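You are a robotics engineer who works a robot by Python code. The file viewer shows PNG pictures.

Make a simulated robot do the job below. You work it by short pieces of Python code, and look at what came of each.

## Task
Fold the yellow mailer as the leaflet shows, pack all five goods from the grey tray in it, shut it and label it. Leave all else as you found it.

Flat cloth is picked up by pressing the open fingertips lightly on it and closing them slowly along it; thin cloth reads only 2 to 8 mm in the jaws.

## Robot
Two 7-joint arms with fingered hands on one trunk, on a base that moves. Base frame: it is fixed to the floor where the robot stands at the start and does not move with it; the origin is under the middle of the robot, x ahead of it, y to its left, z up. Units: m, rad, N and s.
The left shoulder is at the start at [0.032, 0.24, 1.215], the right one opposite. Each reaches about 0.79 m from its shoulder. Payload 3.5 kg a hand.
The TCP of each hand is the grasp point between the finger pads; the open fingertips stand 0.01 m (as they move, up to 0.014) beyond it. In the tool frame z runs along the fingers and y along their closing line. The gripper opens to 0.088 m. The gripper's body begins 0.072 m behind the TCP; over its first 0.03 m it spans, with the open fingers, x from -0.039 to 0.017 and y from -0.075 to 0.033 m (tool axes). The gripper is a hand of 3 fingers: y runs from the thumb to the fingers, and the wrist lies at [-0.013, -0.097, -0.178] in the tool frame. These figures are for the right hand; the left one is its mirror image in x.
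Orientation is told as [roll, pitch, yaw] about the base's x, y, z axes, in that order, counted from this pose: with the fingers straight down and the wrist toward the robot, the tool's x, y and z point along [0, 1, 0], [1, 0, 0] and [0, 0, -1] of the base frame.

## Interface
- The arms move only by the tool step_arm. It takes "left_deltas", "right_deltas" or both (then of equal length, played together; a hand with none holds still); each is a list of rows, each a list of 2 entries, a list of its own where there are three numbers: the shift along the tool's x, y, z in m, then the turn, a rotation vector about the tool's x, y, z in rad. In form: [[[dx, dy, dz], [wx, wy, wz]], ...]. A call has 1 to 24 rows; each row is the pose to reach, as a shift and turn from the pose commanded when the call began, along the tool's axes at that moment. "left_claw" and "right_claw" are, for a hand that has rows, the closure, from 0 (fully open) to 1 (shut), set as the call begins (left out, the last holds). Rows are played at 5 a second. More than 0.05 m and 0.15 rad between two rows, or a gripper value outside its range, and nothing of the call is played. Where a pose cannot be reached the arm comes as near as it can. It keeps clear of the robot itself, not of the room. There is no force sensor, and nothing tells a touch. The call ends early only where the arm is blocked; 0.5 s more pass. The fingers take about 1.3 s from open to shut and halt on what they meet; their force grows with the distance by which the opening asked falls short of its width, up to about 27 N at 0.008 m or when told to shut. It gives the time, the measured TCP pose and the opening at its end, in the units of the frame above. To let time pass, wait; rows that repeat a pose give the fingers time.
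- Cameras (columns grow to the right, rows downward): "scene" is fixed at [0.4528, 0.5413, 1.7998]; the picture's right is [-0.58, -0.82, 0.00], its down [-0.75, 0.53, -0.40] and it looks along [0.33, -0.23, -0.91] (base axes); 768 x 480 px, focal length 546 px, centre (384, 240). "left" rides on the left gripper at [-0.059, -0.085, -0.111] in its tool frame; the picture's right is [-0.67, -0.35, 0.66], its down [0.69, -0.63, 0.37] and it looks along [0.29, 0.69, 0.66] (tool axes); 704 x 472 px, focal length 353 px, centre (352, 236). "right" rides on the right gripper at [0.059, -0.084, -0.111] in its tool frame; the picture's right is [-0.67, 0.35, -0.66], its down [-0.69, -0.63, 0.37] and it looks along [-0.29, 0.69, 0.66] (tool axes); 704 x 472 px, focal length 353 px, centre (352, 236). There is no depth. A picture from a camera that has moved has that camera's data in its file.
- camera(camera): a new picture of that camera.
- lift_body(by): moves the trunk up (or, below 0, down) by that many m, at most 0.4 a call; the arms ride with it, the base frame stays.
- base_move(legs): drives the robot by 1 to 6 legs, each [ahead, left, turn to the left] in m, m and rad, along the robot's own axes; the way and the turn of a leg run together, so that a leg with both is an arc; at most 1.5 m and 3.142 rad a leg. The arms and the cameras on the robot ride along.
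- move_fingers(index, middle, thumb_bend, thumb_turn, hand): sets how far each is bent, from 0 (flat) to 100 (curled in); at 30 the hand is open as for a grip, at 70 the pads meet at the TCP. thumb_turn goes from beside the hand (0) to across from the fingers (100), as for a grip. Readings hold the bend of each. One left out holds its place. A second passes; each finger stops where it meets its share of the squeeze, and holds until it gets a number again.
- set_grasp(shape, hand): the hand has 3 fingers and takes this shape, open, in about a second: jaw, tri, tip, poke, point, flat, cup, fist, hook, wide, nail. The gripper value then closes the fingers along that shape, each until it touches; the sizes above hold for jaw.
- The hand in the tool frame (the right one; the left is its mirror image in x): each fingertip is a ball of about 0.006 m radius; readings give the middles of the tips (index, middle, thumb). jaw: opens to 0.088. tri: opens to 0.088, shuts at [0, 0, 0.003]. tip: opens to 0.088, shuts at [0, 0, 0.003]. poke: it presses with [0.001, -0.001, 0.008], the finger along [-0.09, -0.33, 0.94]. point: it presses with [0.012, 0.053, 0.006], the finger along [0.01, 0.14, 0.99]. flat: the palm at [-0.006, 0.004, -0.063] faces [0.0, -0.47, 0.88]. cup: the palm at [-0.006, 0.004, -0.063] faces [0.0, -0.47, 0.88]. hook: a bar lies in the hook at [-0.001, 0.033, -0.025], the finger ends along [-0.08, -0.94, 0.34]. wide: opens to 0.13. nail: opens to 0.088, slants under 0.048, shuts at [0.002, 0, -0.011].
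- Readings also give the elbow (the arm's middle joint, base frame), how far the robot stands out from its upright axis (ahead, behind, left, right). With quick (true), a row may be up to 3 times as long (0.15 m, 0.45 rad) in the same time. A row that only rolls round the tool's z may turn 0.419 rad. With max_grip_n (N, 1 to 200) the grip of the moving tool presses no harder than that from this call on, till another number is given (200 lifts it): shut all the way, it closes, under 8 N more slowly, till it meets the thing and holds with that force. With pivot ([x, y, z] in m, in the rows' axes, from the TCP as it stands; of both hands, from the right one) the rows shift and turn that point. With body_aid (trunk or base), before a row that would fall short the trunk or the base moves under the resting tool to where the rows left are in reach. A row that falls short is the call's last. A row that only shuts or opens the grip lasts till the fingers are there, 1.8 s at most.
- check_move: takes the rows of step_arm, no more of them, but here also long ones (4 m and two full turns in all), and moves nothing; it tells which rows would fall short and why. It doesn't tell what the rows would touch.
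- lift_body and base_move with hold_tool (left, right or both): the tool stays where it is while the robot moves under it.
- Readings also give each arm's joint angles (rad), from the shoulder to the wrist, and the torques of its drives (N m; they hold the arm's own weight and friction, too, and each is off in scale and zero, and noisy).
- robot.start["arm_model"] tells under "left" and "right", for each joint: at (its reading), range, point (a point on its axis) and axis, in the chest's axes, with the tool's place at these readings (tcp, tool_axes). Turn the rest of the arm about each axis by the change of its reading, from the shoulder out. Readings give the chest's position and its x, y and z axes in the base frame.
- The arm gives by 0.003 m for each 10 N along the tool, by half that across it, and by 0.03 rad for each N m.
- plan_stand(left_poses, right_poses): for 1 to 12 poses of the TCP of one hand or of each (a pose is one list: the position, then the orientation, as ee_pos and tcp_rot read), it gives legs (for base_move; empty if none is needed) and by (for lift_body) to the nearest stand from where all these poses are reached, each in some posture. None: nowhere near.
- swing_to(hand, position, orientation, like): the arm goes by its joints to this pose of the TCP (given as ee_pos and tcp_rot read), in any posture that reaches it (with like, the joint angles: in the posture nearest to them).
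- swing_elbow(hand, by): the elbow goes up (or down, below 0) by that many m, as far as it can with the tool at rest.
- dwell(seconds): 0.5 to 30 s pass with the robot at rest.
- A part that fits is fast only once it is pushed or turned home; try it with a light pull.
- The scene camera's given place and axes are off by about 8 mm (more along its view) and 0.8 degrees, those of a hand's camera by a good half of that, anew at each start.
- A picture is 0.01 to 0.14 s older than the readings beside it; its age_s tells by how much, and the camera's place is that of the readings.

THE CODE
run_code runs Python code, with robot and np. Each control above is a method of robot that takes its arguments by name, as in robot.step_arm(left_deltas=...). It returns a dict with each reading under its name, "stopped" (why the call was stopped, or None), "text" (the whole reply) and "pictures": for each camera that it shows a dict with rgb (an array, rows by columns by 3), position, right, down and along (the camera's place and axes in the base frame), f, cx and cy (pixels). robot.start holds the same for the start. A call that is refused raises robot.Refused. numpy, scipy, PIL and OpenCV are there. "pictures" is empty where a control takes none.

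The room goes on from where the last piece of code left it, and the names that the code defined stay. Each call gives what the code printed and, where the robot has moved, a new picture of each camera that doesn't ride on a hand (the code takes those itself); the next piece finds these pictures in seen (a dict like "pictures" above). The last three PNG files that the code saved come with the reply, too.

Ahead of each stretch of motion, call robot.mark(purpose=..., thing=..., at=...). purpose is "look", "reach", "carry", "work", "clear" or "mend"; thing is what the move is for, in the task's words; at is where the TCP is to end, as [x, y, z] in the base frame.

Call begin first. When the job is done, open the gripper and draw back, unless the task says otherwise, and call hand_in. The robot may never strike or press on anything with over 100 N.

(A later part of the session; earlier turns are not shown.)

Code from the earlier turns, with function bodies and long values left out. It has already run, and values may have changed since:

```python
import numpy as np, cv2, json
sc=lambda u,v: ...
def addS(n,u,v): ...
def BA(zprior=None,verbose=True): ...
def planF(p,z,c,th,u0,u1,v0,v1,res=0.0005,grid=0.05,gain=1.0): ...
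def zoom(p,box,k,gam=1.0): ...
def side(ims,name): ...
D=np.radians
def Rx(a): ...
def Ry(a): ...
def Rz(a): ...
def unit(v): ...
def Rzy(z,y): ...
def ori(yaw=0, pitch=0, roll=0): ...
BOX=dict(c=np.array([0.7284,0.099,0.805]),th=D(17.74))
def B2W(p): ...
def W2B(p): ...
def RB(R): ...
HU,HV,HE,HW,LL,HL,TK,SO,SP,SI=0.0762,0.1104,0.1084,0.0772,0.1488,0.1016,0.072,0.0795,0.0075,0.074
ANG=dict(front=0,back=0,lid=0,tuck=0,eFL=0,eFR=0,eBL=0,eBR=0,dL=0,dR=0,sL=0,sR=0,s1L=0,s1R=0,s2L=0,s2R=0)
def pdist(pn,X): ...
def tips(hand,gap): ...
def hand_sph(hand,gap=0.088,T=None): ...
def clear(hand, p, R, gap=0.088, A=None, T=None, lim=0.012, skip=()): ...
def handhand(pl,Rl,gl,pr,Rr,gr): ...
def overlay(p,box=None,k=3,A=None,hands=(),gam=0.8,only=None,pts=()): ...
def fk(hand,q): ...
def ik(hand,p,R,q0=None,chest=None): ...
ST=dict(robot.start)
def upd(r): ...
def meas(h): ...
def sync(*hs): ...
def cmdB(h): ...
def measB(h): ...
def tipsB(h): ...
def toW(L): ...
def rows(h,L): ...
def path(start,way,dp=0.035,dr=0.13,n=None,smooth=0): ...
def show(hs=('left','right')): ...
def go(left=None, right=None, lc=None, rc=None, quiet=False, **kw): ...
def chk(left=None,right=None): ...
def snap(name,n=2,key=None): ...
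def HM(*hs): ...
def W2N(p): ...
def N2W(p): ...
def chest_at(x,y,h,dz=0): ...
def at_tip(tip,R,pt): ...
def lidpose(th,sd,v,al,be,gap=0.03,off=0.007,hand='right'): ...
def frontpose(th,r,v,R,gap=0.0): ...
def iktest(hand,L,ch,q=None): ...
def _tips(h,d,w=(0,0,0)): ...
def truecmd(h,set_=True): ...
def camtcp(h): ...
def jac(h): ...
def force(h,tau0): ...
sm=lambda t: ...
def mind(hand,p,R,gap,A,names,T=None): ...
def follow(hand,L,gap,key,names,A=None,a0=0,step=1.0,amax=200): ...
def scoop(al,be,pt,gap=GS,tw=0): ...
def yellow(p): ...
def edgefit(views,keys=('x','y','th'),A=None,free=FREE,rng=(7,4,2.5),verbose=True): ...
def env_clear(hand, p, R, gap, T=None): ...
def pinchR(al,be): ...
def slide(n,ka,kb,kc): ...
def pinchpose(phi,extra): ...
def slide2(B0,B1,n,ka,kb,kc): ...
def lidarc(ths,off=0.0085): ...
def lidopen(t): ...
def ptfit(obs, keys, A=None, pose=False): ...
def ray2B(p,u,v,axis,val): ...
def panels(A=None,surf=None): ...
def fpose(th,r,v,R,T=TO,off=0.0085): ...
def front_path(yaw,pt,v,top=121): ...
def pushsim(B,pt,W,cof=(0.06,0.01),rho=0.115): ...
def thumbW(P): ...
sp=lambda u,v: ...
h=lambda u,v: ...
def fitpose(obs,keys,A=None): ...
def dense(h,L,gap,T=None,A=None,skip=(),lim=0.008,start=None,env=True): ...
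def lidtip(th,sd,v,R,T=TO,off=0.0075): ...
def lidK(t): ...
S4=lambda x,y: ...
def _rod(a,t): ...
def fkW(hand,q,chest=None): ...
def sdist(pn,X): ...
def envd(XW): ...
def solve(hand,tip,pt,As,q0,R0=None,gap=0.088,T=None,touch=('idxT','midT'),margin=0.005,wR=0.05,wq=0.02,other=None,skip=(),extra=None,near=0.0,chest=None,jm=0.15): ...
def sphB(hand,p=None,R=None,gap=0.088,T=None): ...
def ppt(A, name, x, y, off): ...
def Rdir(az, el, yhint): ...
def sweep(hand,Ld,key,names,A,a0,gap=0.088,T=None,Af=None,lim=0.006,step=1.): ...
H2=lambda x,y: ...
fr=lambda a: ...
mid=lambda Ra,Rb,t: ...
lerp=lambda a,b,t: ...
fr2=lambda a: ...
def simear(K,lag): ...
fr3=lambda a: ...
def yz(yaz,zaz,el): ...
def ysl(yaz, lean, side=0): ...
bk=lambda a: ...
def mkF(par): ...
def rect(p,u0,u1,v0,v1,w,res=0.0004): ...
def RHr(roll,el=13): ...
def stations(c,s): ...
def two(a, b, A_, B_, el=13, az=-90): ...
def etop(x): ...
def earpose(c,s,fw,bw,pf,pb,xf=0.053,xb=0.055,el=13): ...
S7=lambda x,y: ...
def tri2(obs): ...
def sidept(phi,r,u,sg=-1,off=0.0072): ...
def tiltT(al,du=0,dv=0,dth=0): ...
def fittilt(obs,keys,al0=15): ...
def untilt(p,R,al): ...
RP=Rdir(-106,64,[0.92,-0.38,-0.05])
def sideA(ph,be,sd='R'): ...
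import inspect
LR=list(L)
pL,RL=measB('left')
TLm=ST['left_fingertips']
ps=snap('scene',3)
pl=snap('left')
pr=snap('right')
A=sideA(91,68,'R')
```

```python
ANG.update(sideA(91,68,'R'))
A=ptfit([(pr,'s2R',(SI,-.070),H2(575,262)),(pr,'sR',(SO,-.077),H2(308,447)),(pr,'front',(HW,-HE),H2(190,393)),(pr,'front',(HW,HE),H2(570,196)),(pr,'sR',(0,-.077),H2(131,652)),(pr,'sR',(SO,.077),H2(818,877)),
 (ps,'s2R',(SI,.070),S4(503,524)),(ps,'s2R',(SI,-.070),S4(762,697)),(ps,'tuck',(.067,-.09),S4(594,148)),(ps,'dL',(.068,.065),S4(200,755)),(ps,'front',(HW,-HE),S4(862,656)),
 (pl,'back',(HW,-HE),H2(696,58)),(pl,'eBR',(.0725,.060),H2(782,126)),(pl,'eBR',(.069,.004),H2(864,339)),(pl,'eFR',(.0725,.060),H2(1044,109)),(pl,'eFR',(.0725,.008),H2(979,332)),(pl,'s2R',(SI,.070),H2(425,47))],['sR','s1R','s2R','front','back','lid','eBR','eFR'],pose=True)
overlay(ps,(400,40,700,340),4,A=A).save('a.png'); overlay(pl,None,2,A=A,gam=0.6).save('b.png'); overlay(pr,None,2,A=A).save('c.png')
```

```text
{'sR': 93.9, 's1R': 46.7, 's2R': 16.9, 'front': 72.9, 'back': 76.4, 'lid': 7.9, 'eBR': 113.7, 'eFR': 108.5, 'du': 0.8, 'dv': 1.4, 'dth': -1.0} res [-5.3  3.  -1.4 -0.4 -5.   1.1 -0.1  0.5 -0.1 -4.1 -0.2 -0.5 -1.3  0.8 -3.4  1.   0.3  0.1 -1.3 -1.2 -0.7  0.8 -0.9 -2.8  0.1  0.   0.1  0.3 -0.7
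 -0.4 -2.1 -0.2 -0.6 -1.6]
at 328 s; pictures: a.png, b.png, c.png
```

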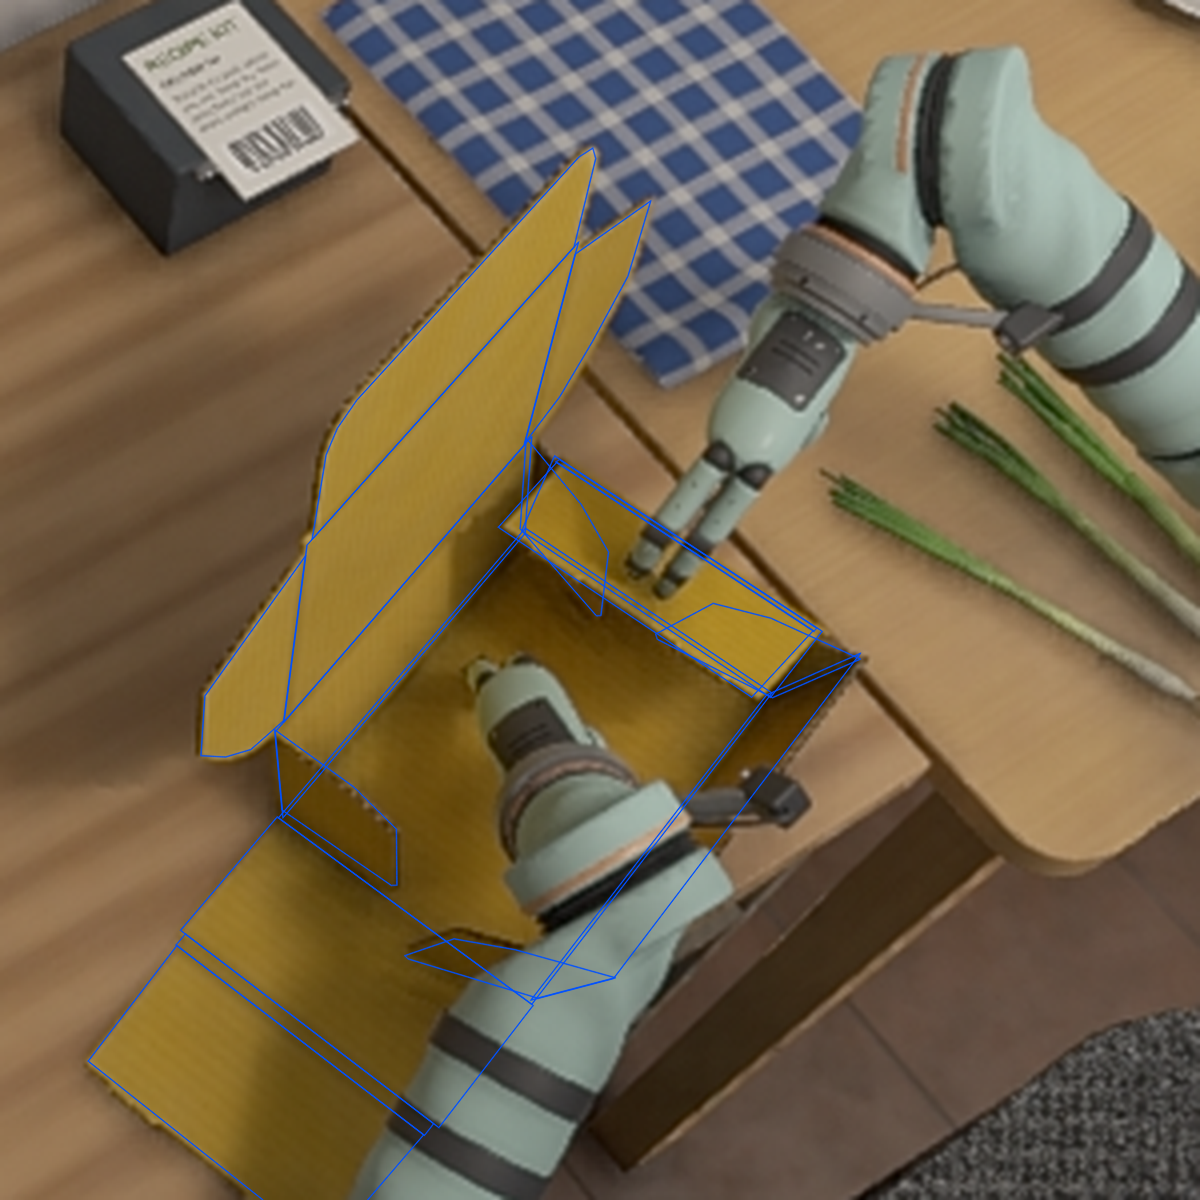

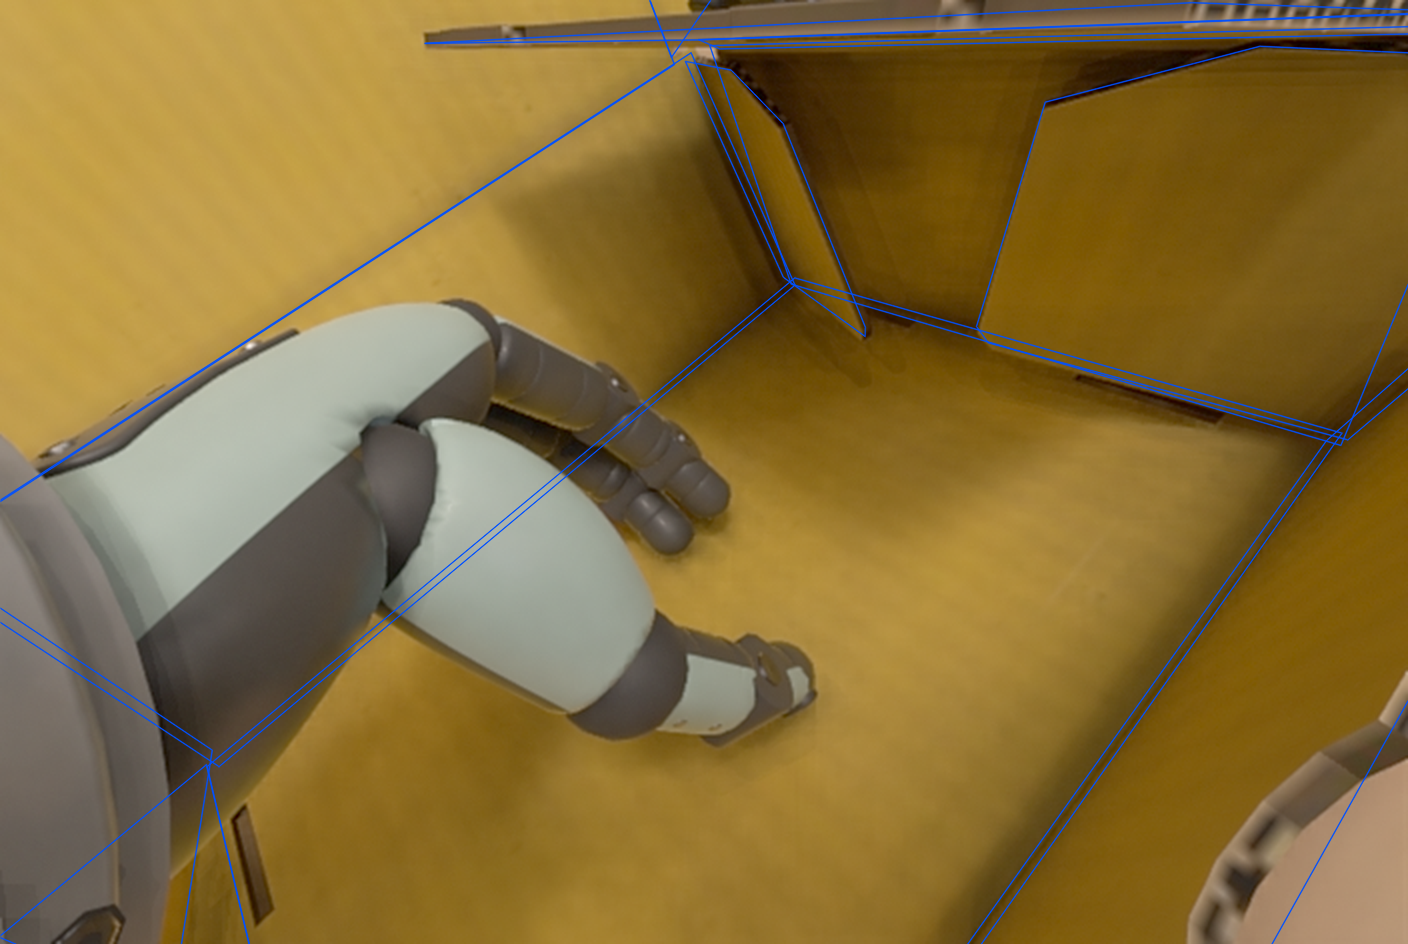

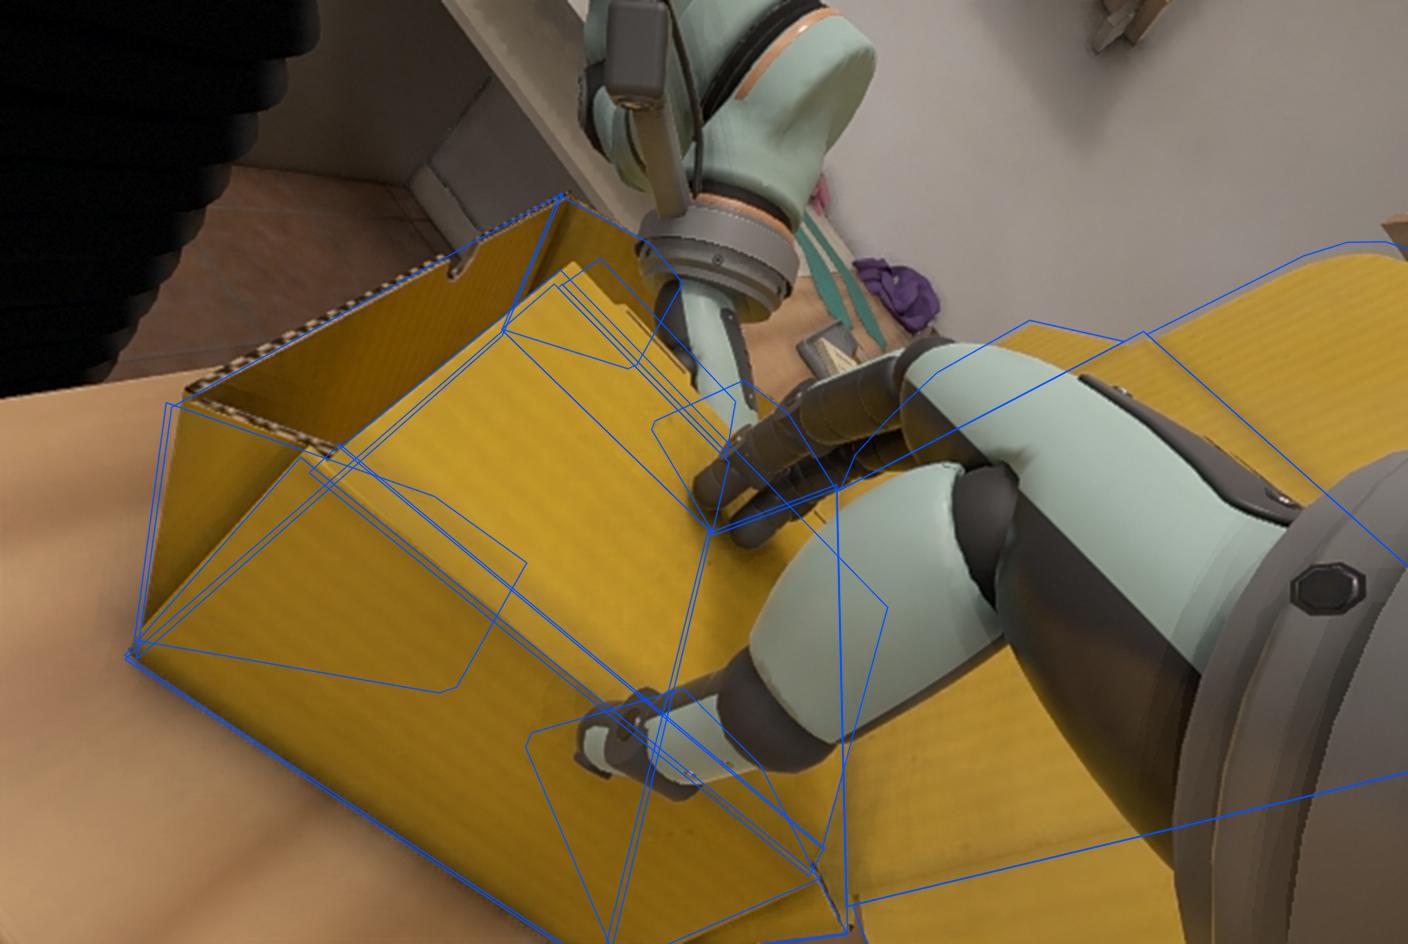

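```python
ANG.update(A); BOX['c']=B2W([0.0005,0.001,0]); BOX['th']+=D(-0.5)
T=tipsB('right'); q=panels()['s2R']; tm=T[:2].mean(0)
print('tip on s2R: x',(tm-q['o'])@q['d'],'off',-(tm-q['o'])@q['n'], tm, cmdB('right')[0])
x0=(tm-q['o'])@q['d']; of=-(tm-q['o'])@q['n']
for ph,be in ((93.9,63.6),(90,70),(89,75),(89,82),(89,90),(89,100),(89,115),(89,130),(89,150),(89,170),(90,180)):
    k=np.interp(be,[63.6,90,180],[0.735,0.68,0.5]); a={'sR':ph,'s1R':be*k,'s2R':be*(1-k)}; q=panels(a)['s2R']
    print(ph,be,np.round(q['o']+q['d']*x0-q['n']*of,4))
print(np.array(ST['right_fingertips']))
```

```text
tip on s2R: x 0.04715691735966041 off 0.007609944137214777 [ 0.0004 -0.0579  0.106 ] [-0.0034 -0.0908  0.1017]
93.9 63.6 [ 0.     -0.0579  0.1061]
90 70 [ 0.     -0.0624  0.1044]
89 75 [ 0.     -0.0622  0.1012]
89 82 [ 0.     -0.0599  0.0954]
89 90 [ 0.     -0.0582  0.0884]
89 100 [ 0.     -0.0575  0.0796]
89 115 [ 0.     -0.0592  0.0666]
89 130 [ 0.     -0.064   0.0546]
89 150 [ 0.     -0.0749  0.0415]
89 170 [ 0.     -0.0894  0.0331]
90 180 [ 0.     -0.0969  0.0307]
[[ 0.0046  0.035   0.0031]
 [-0.0107  0.0339  0.0034]
 [-0.0004 -0.0346  0.0037]]
at 328 s; pictures: none, as the robot has not moved
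```

```python
p0,R0=cmdB('right')
L=toW([(p0+[0,dv,dw],R0) for dv,dw in ((-0.003,-0.0005),(-0.0058,-0.002),(-0.0058,-0.005),(-0.0035,-0.0106))])
robot.mark(purpose="work",thing="right inner wall of the mailer",at=L[-1][0].tolist())
go(right=L)
ps=snap('scene',3); pl=snap('left'); pr=snap('right')
print(tipsB('right'))
A=dict(sideA(89,82,'R'),eBR=92,eFR=92)
overlay(ps,(400,40,700,340),4,A=A).save('a.png'); zoom(pl,(0,0,704,472),2,0.6).save('b.png'); zoom(pr,(0,0,704,472),2).save('c.png')
```

```text
t 328.9 ["right joints allow a turn about the tool's z of: [2.094, -0.873]"]
right B [-0.0044 -0.0936  0.0914] err mm [-1.1  0.4  0.3] deg [ 0.2 -0.   0.1] gap 0.0566 bend [45.0, 43.0, 45.0, 99.0] q [ 0.87  0.44 -0.23  1.58  2.26 -2.1  -0.29]
[[-0.0105 -0.0608  0.0981]
 [ 0.0037 -0.0581  0.0986]
 [-0.0038 -0.1258  0.0782]]
at 329 s; pictures: scene, a.png, b.png, c.png
```

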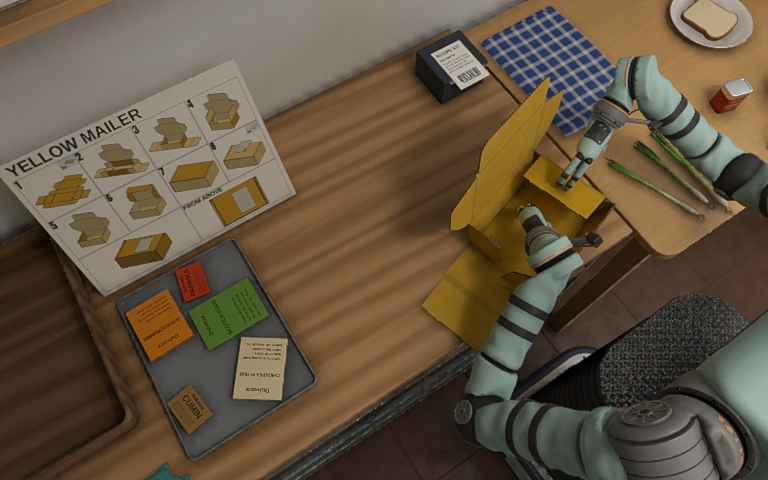

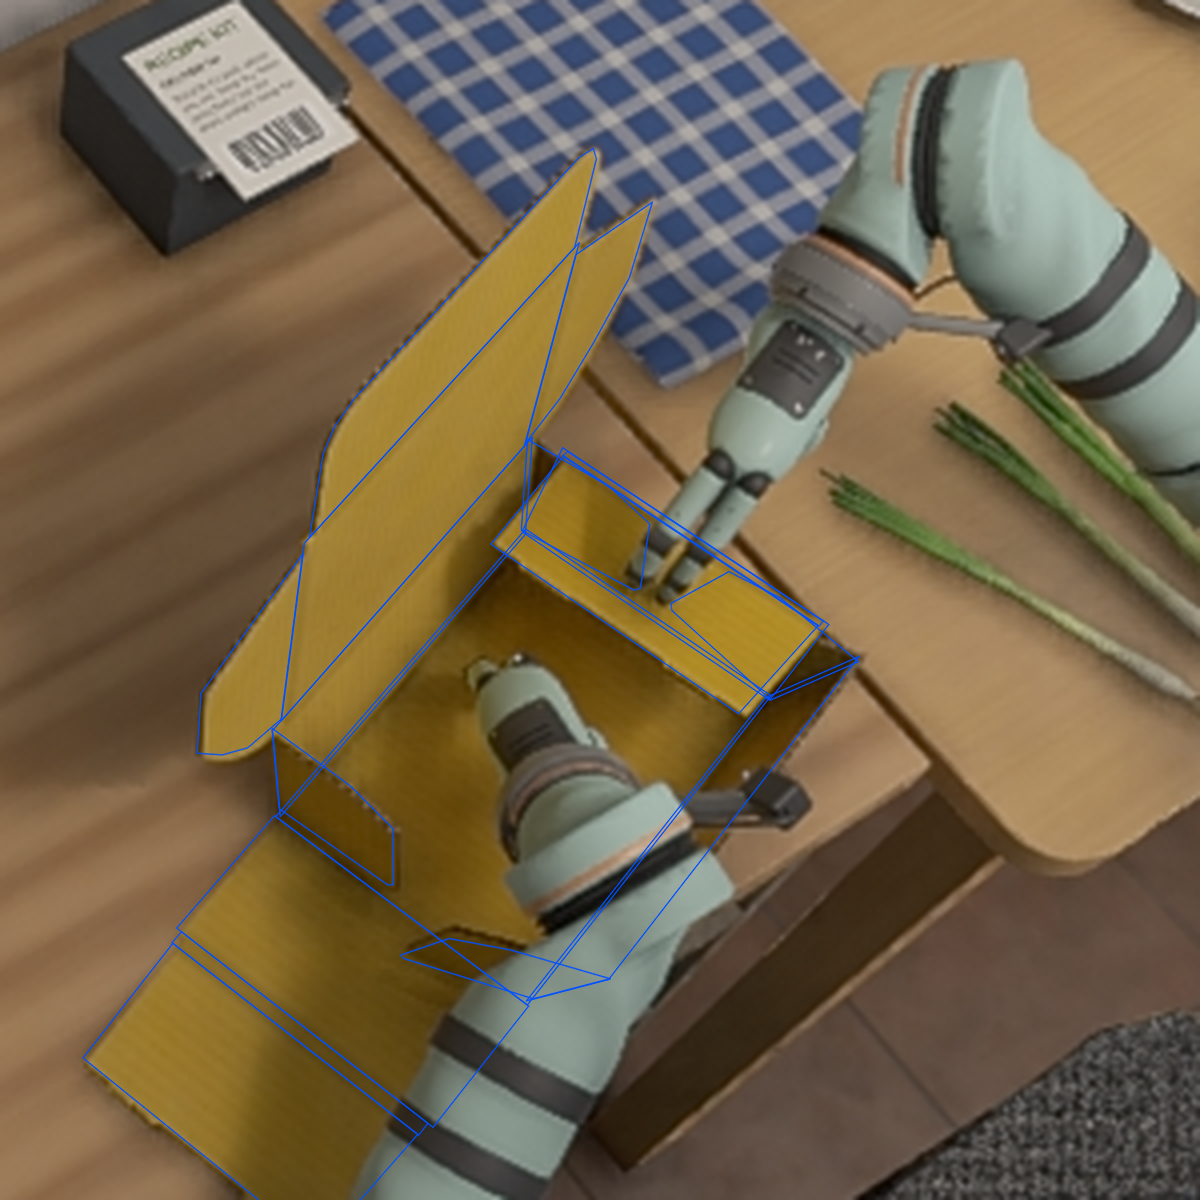

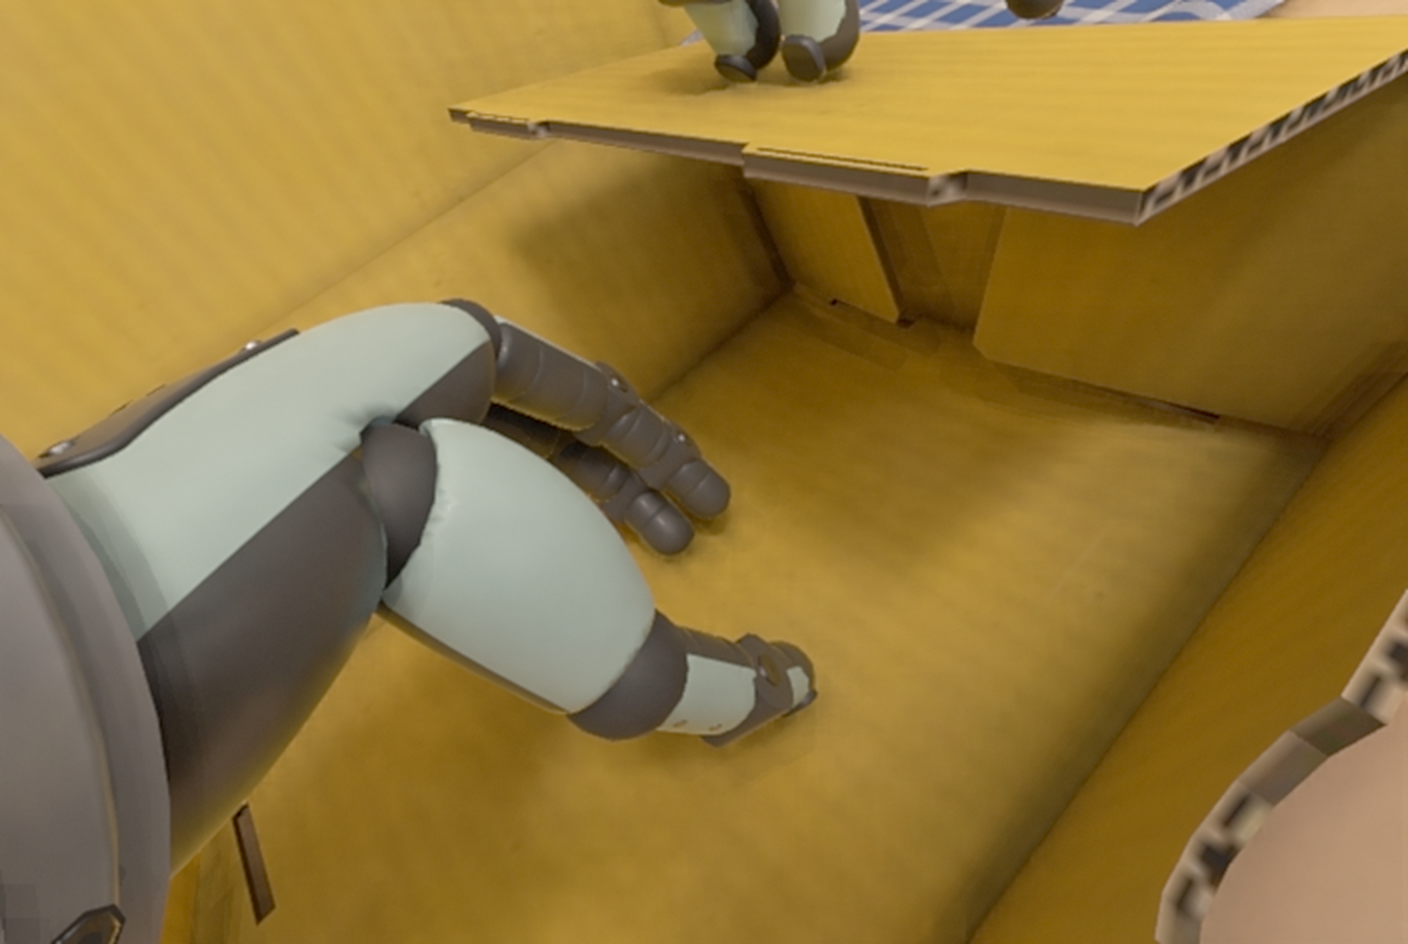

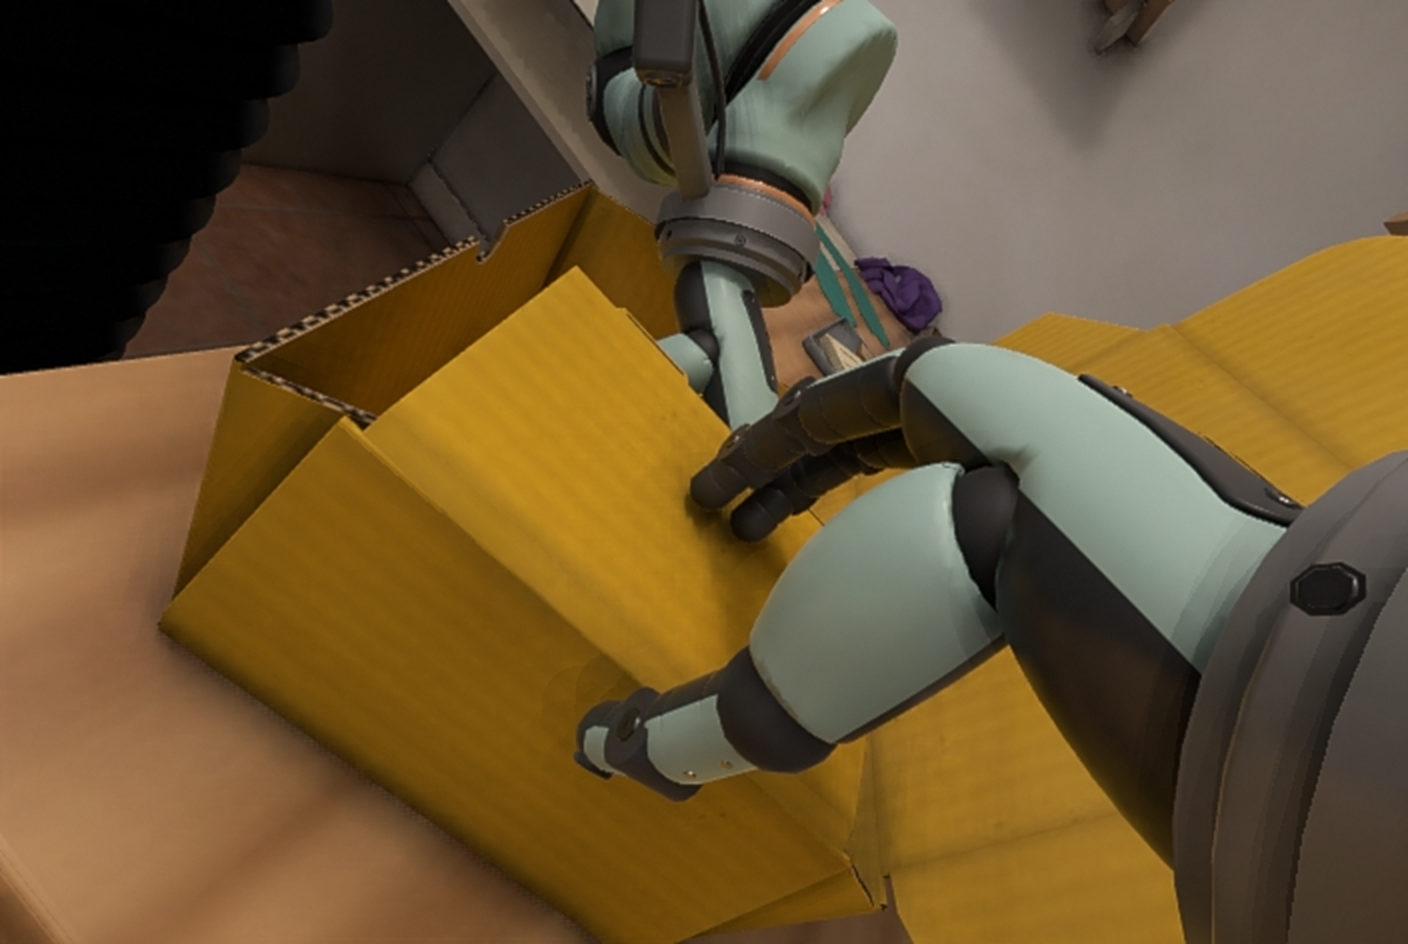

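```python
BOX['th']+=D(0.5)
ANG.update(sideA(91,80,'R')); ANG['eBR']=104
A=ptfit([(ps,'s2R',(SI,.070),S4(495,542)),(ps,'s2R',(SI,-.070),S4(746,712)),(ps,'tuck',(.067,-.09),S4(594,148)),(ps,'dL',(.068,.065),S4(200,755)),(ps,'front',(HW,-HE),S4(860,658)),(ps,'sR',(SO,-.077),S4(822,630)),(ps,'sR',(SO,.077),S4(560,453)),
 (pl,'eBR',(.069,.004),H2(896,322)),(pl,'eFR',(.0725,.008),H2(974,345)),(pl,'s2R',(SI,.070),H2(452,120)),(pl,'s2R',(SI,-.070),H2(1138,223)),(pl,'back',(0,-HE),H2(792,285)),(pl,'front',(0,-HE),H2(1330,437))],['sR','s1R','s2R','front','back','lid','eBR','eFR'],pose=True)
overlay(pl,None,2,A=A,gam=0.6).save('b.png'); overlay(pr,None,2,A=A).save('c.png')
for e in ('eFR','eBR'):
    print(e,np.round(panels(A)[e]['pts'],4).tolist(), np.round(sdist(panels(A)['s2R'],panels(A)[e]['pts']),4))
```

```text
{'sR': 94.3, 's1R': 59.1, 's2R': 13.5, 'front': 72.9, 'back': 76.6, 'lid': 7.2, 'eBR': 107.2, 'eFR': 113.0, 'du': -1.5, 'dv': -3.4, 'dth': -0.1} res [-1.   1.  -1.2  0.8  0.3 -1.   1.3 -0.6  1.3 -1.6  1.   0.1 -0.4  0.4 -0.1 -0.1  0.2  0.   0.1  1.1  0.1 -0.4  3.4  0.3 -2.   1.8]
eFR [[-0.078, -0.1069, 0.002], [-0.0173, -0.0799, 0.0207], [-0.0154, -0.0786, 0.0255], [-0.0307, -0.0786, 0.0752], [-0.0558, -0.0882, 0.08], [-0.0992, -0.1069, 0.0709]] [0.0781 0.0612 0.0568 0.0084 0.0015 0.0278]
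eBR [[0.0776, -0.1069, 0.0022], [0.0135, -0.0865, 0.0175], [0.0111, -0.0855, 0.0222], [0.0232, -0.0855, 0.0727], [0.0488, -0.0927, 0.079], [0.0943, -0.1069, 0.0722]] [0.0779 0.0629 0.0585 0.0093 0.0015 0.0231]
at 329 s; pictures: b.png, c.png
```

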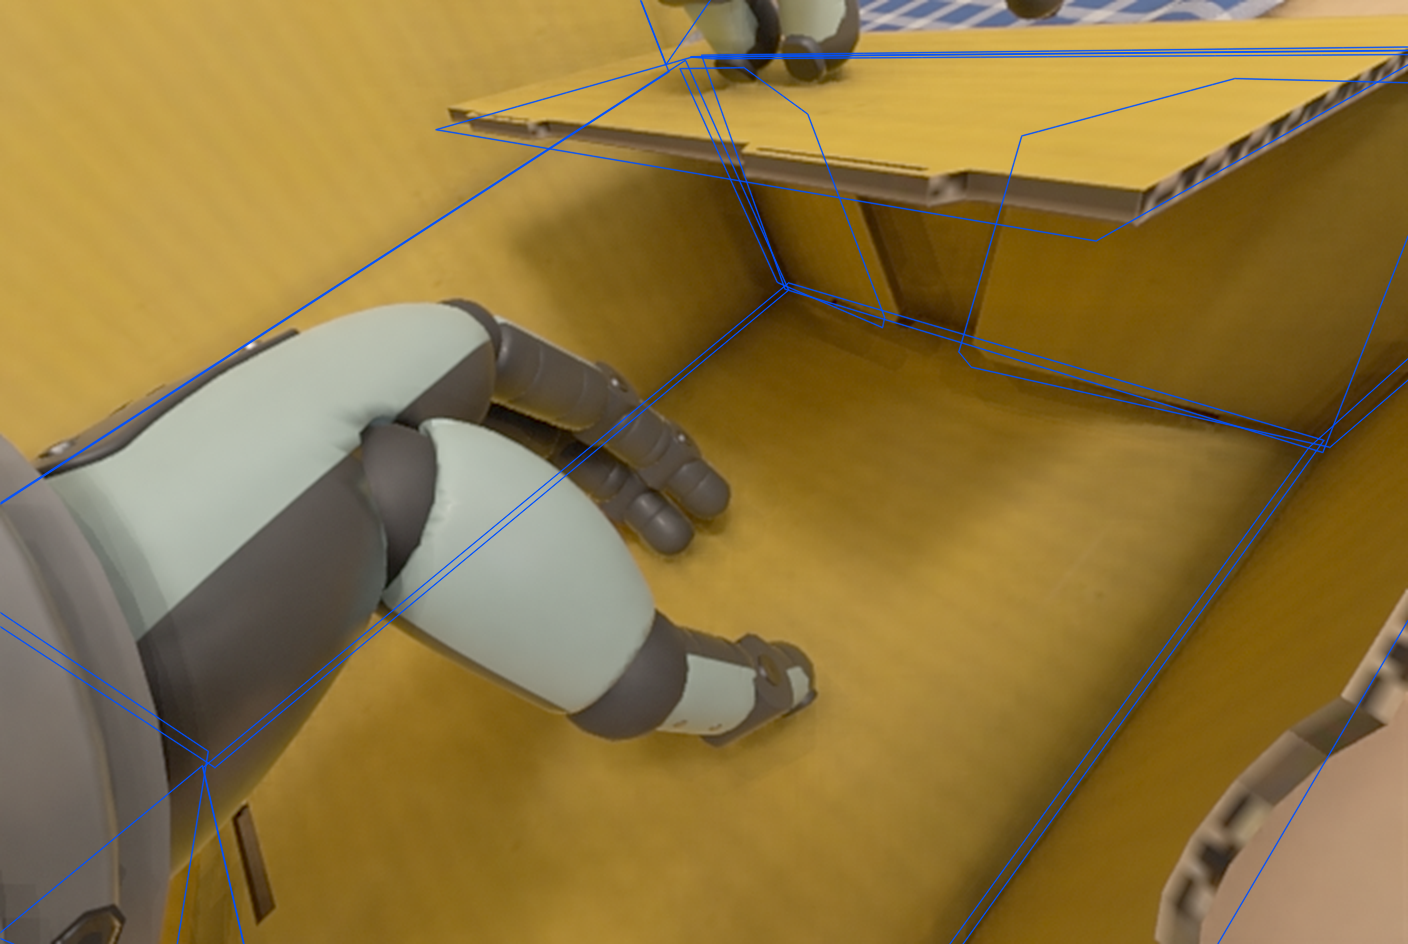

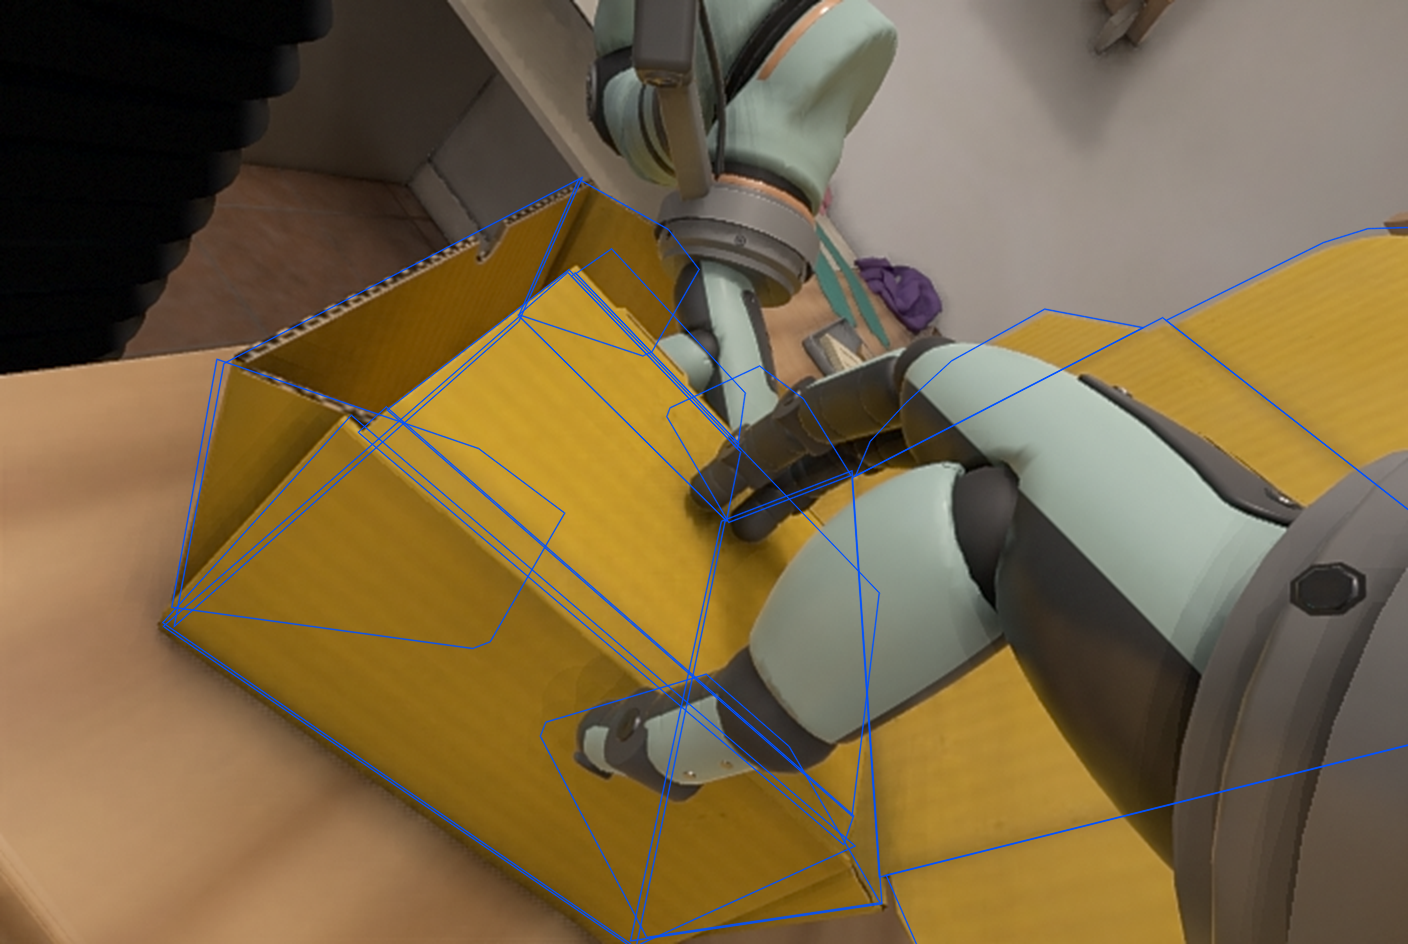

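```python
p0,R0=cmdB('right'); TM=tips('right',0.056)[:2].mean(0); t0=p0+R0@TM; print(t0)
def Rside(tilt,sg=-1,lean=0):  # hand over a side wall (sg=-1 right), fingers inside, z tilted inward by tilt
    z=np.array([0,-sg*np.sin(D(tilt)),-np.cos(D(tilt))]); return Ry(D(-lean))@Rzy(z,[0,-sg,0])
L=[]
for (v,w),tl in zip(((-0.0605,0.090),(-0.060,0.084),(-0.060,0.078),(-0.0605,0.072),(-0.0615,0.066)),(15,14,13,12,11)):
    R=Rside(tl); L.append((np.array([t0[0],v,w])-R@TM,R))
L=toW(L); print(chk(right=L)[:60])
robot.mark(purpose="work",thing="right inner wall of the mailer",at=L[-1][0].tolist())
go(right=L)
ps=snap('scene',3); pl=snap('left'); pr=snap('right')
print(tipsB('right'))
A=dict(sideA(90,115,'R'),eBR=95,eFR=95,front=85,back=85)
zoom(ps,(400,40,700,340),4).save('a.png'); zoom(pl,(0,0,704,472),2,0.6).save('b.png'); zoom(pr,(0,0,704,472),2).save('c.png')
```

```text
[-0.0018 -0.0607  0.0976]
every row is in reach
right fingertips at the last pose, as 
t 330.4 ["right joints allow a turn about the tool's z of: [2.443, -1.222]"]
right B [-0.0055 -0.0944  0.0786] err mm [-1.7  0.7 16.1] deg [ 2.8  0.1 -0.3] gap 0.0584 bend [43.0, 43.0, 45.0, 99.0] q [ 0.86  0.43 -0.25  1.57  2.21 -2.1  -0.31]
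[[-0.0103 -0.0586  0.0841]
 [ 0.0051 -0.0585  0.0862]
 [-0.0052 -0.1271  0.0668]]
at 330 s; pictures: scene, a.png, b.png, c.png
```

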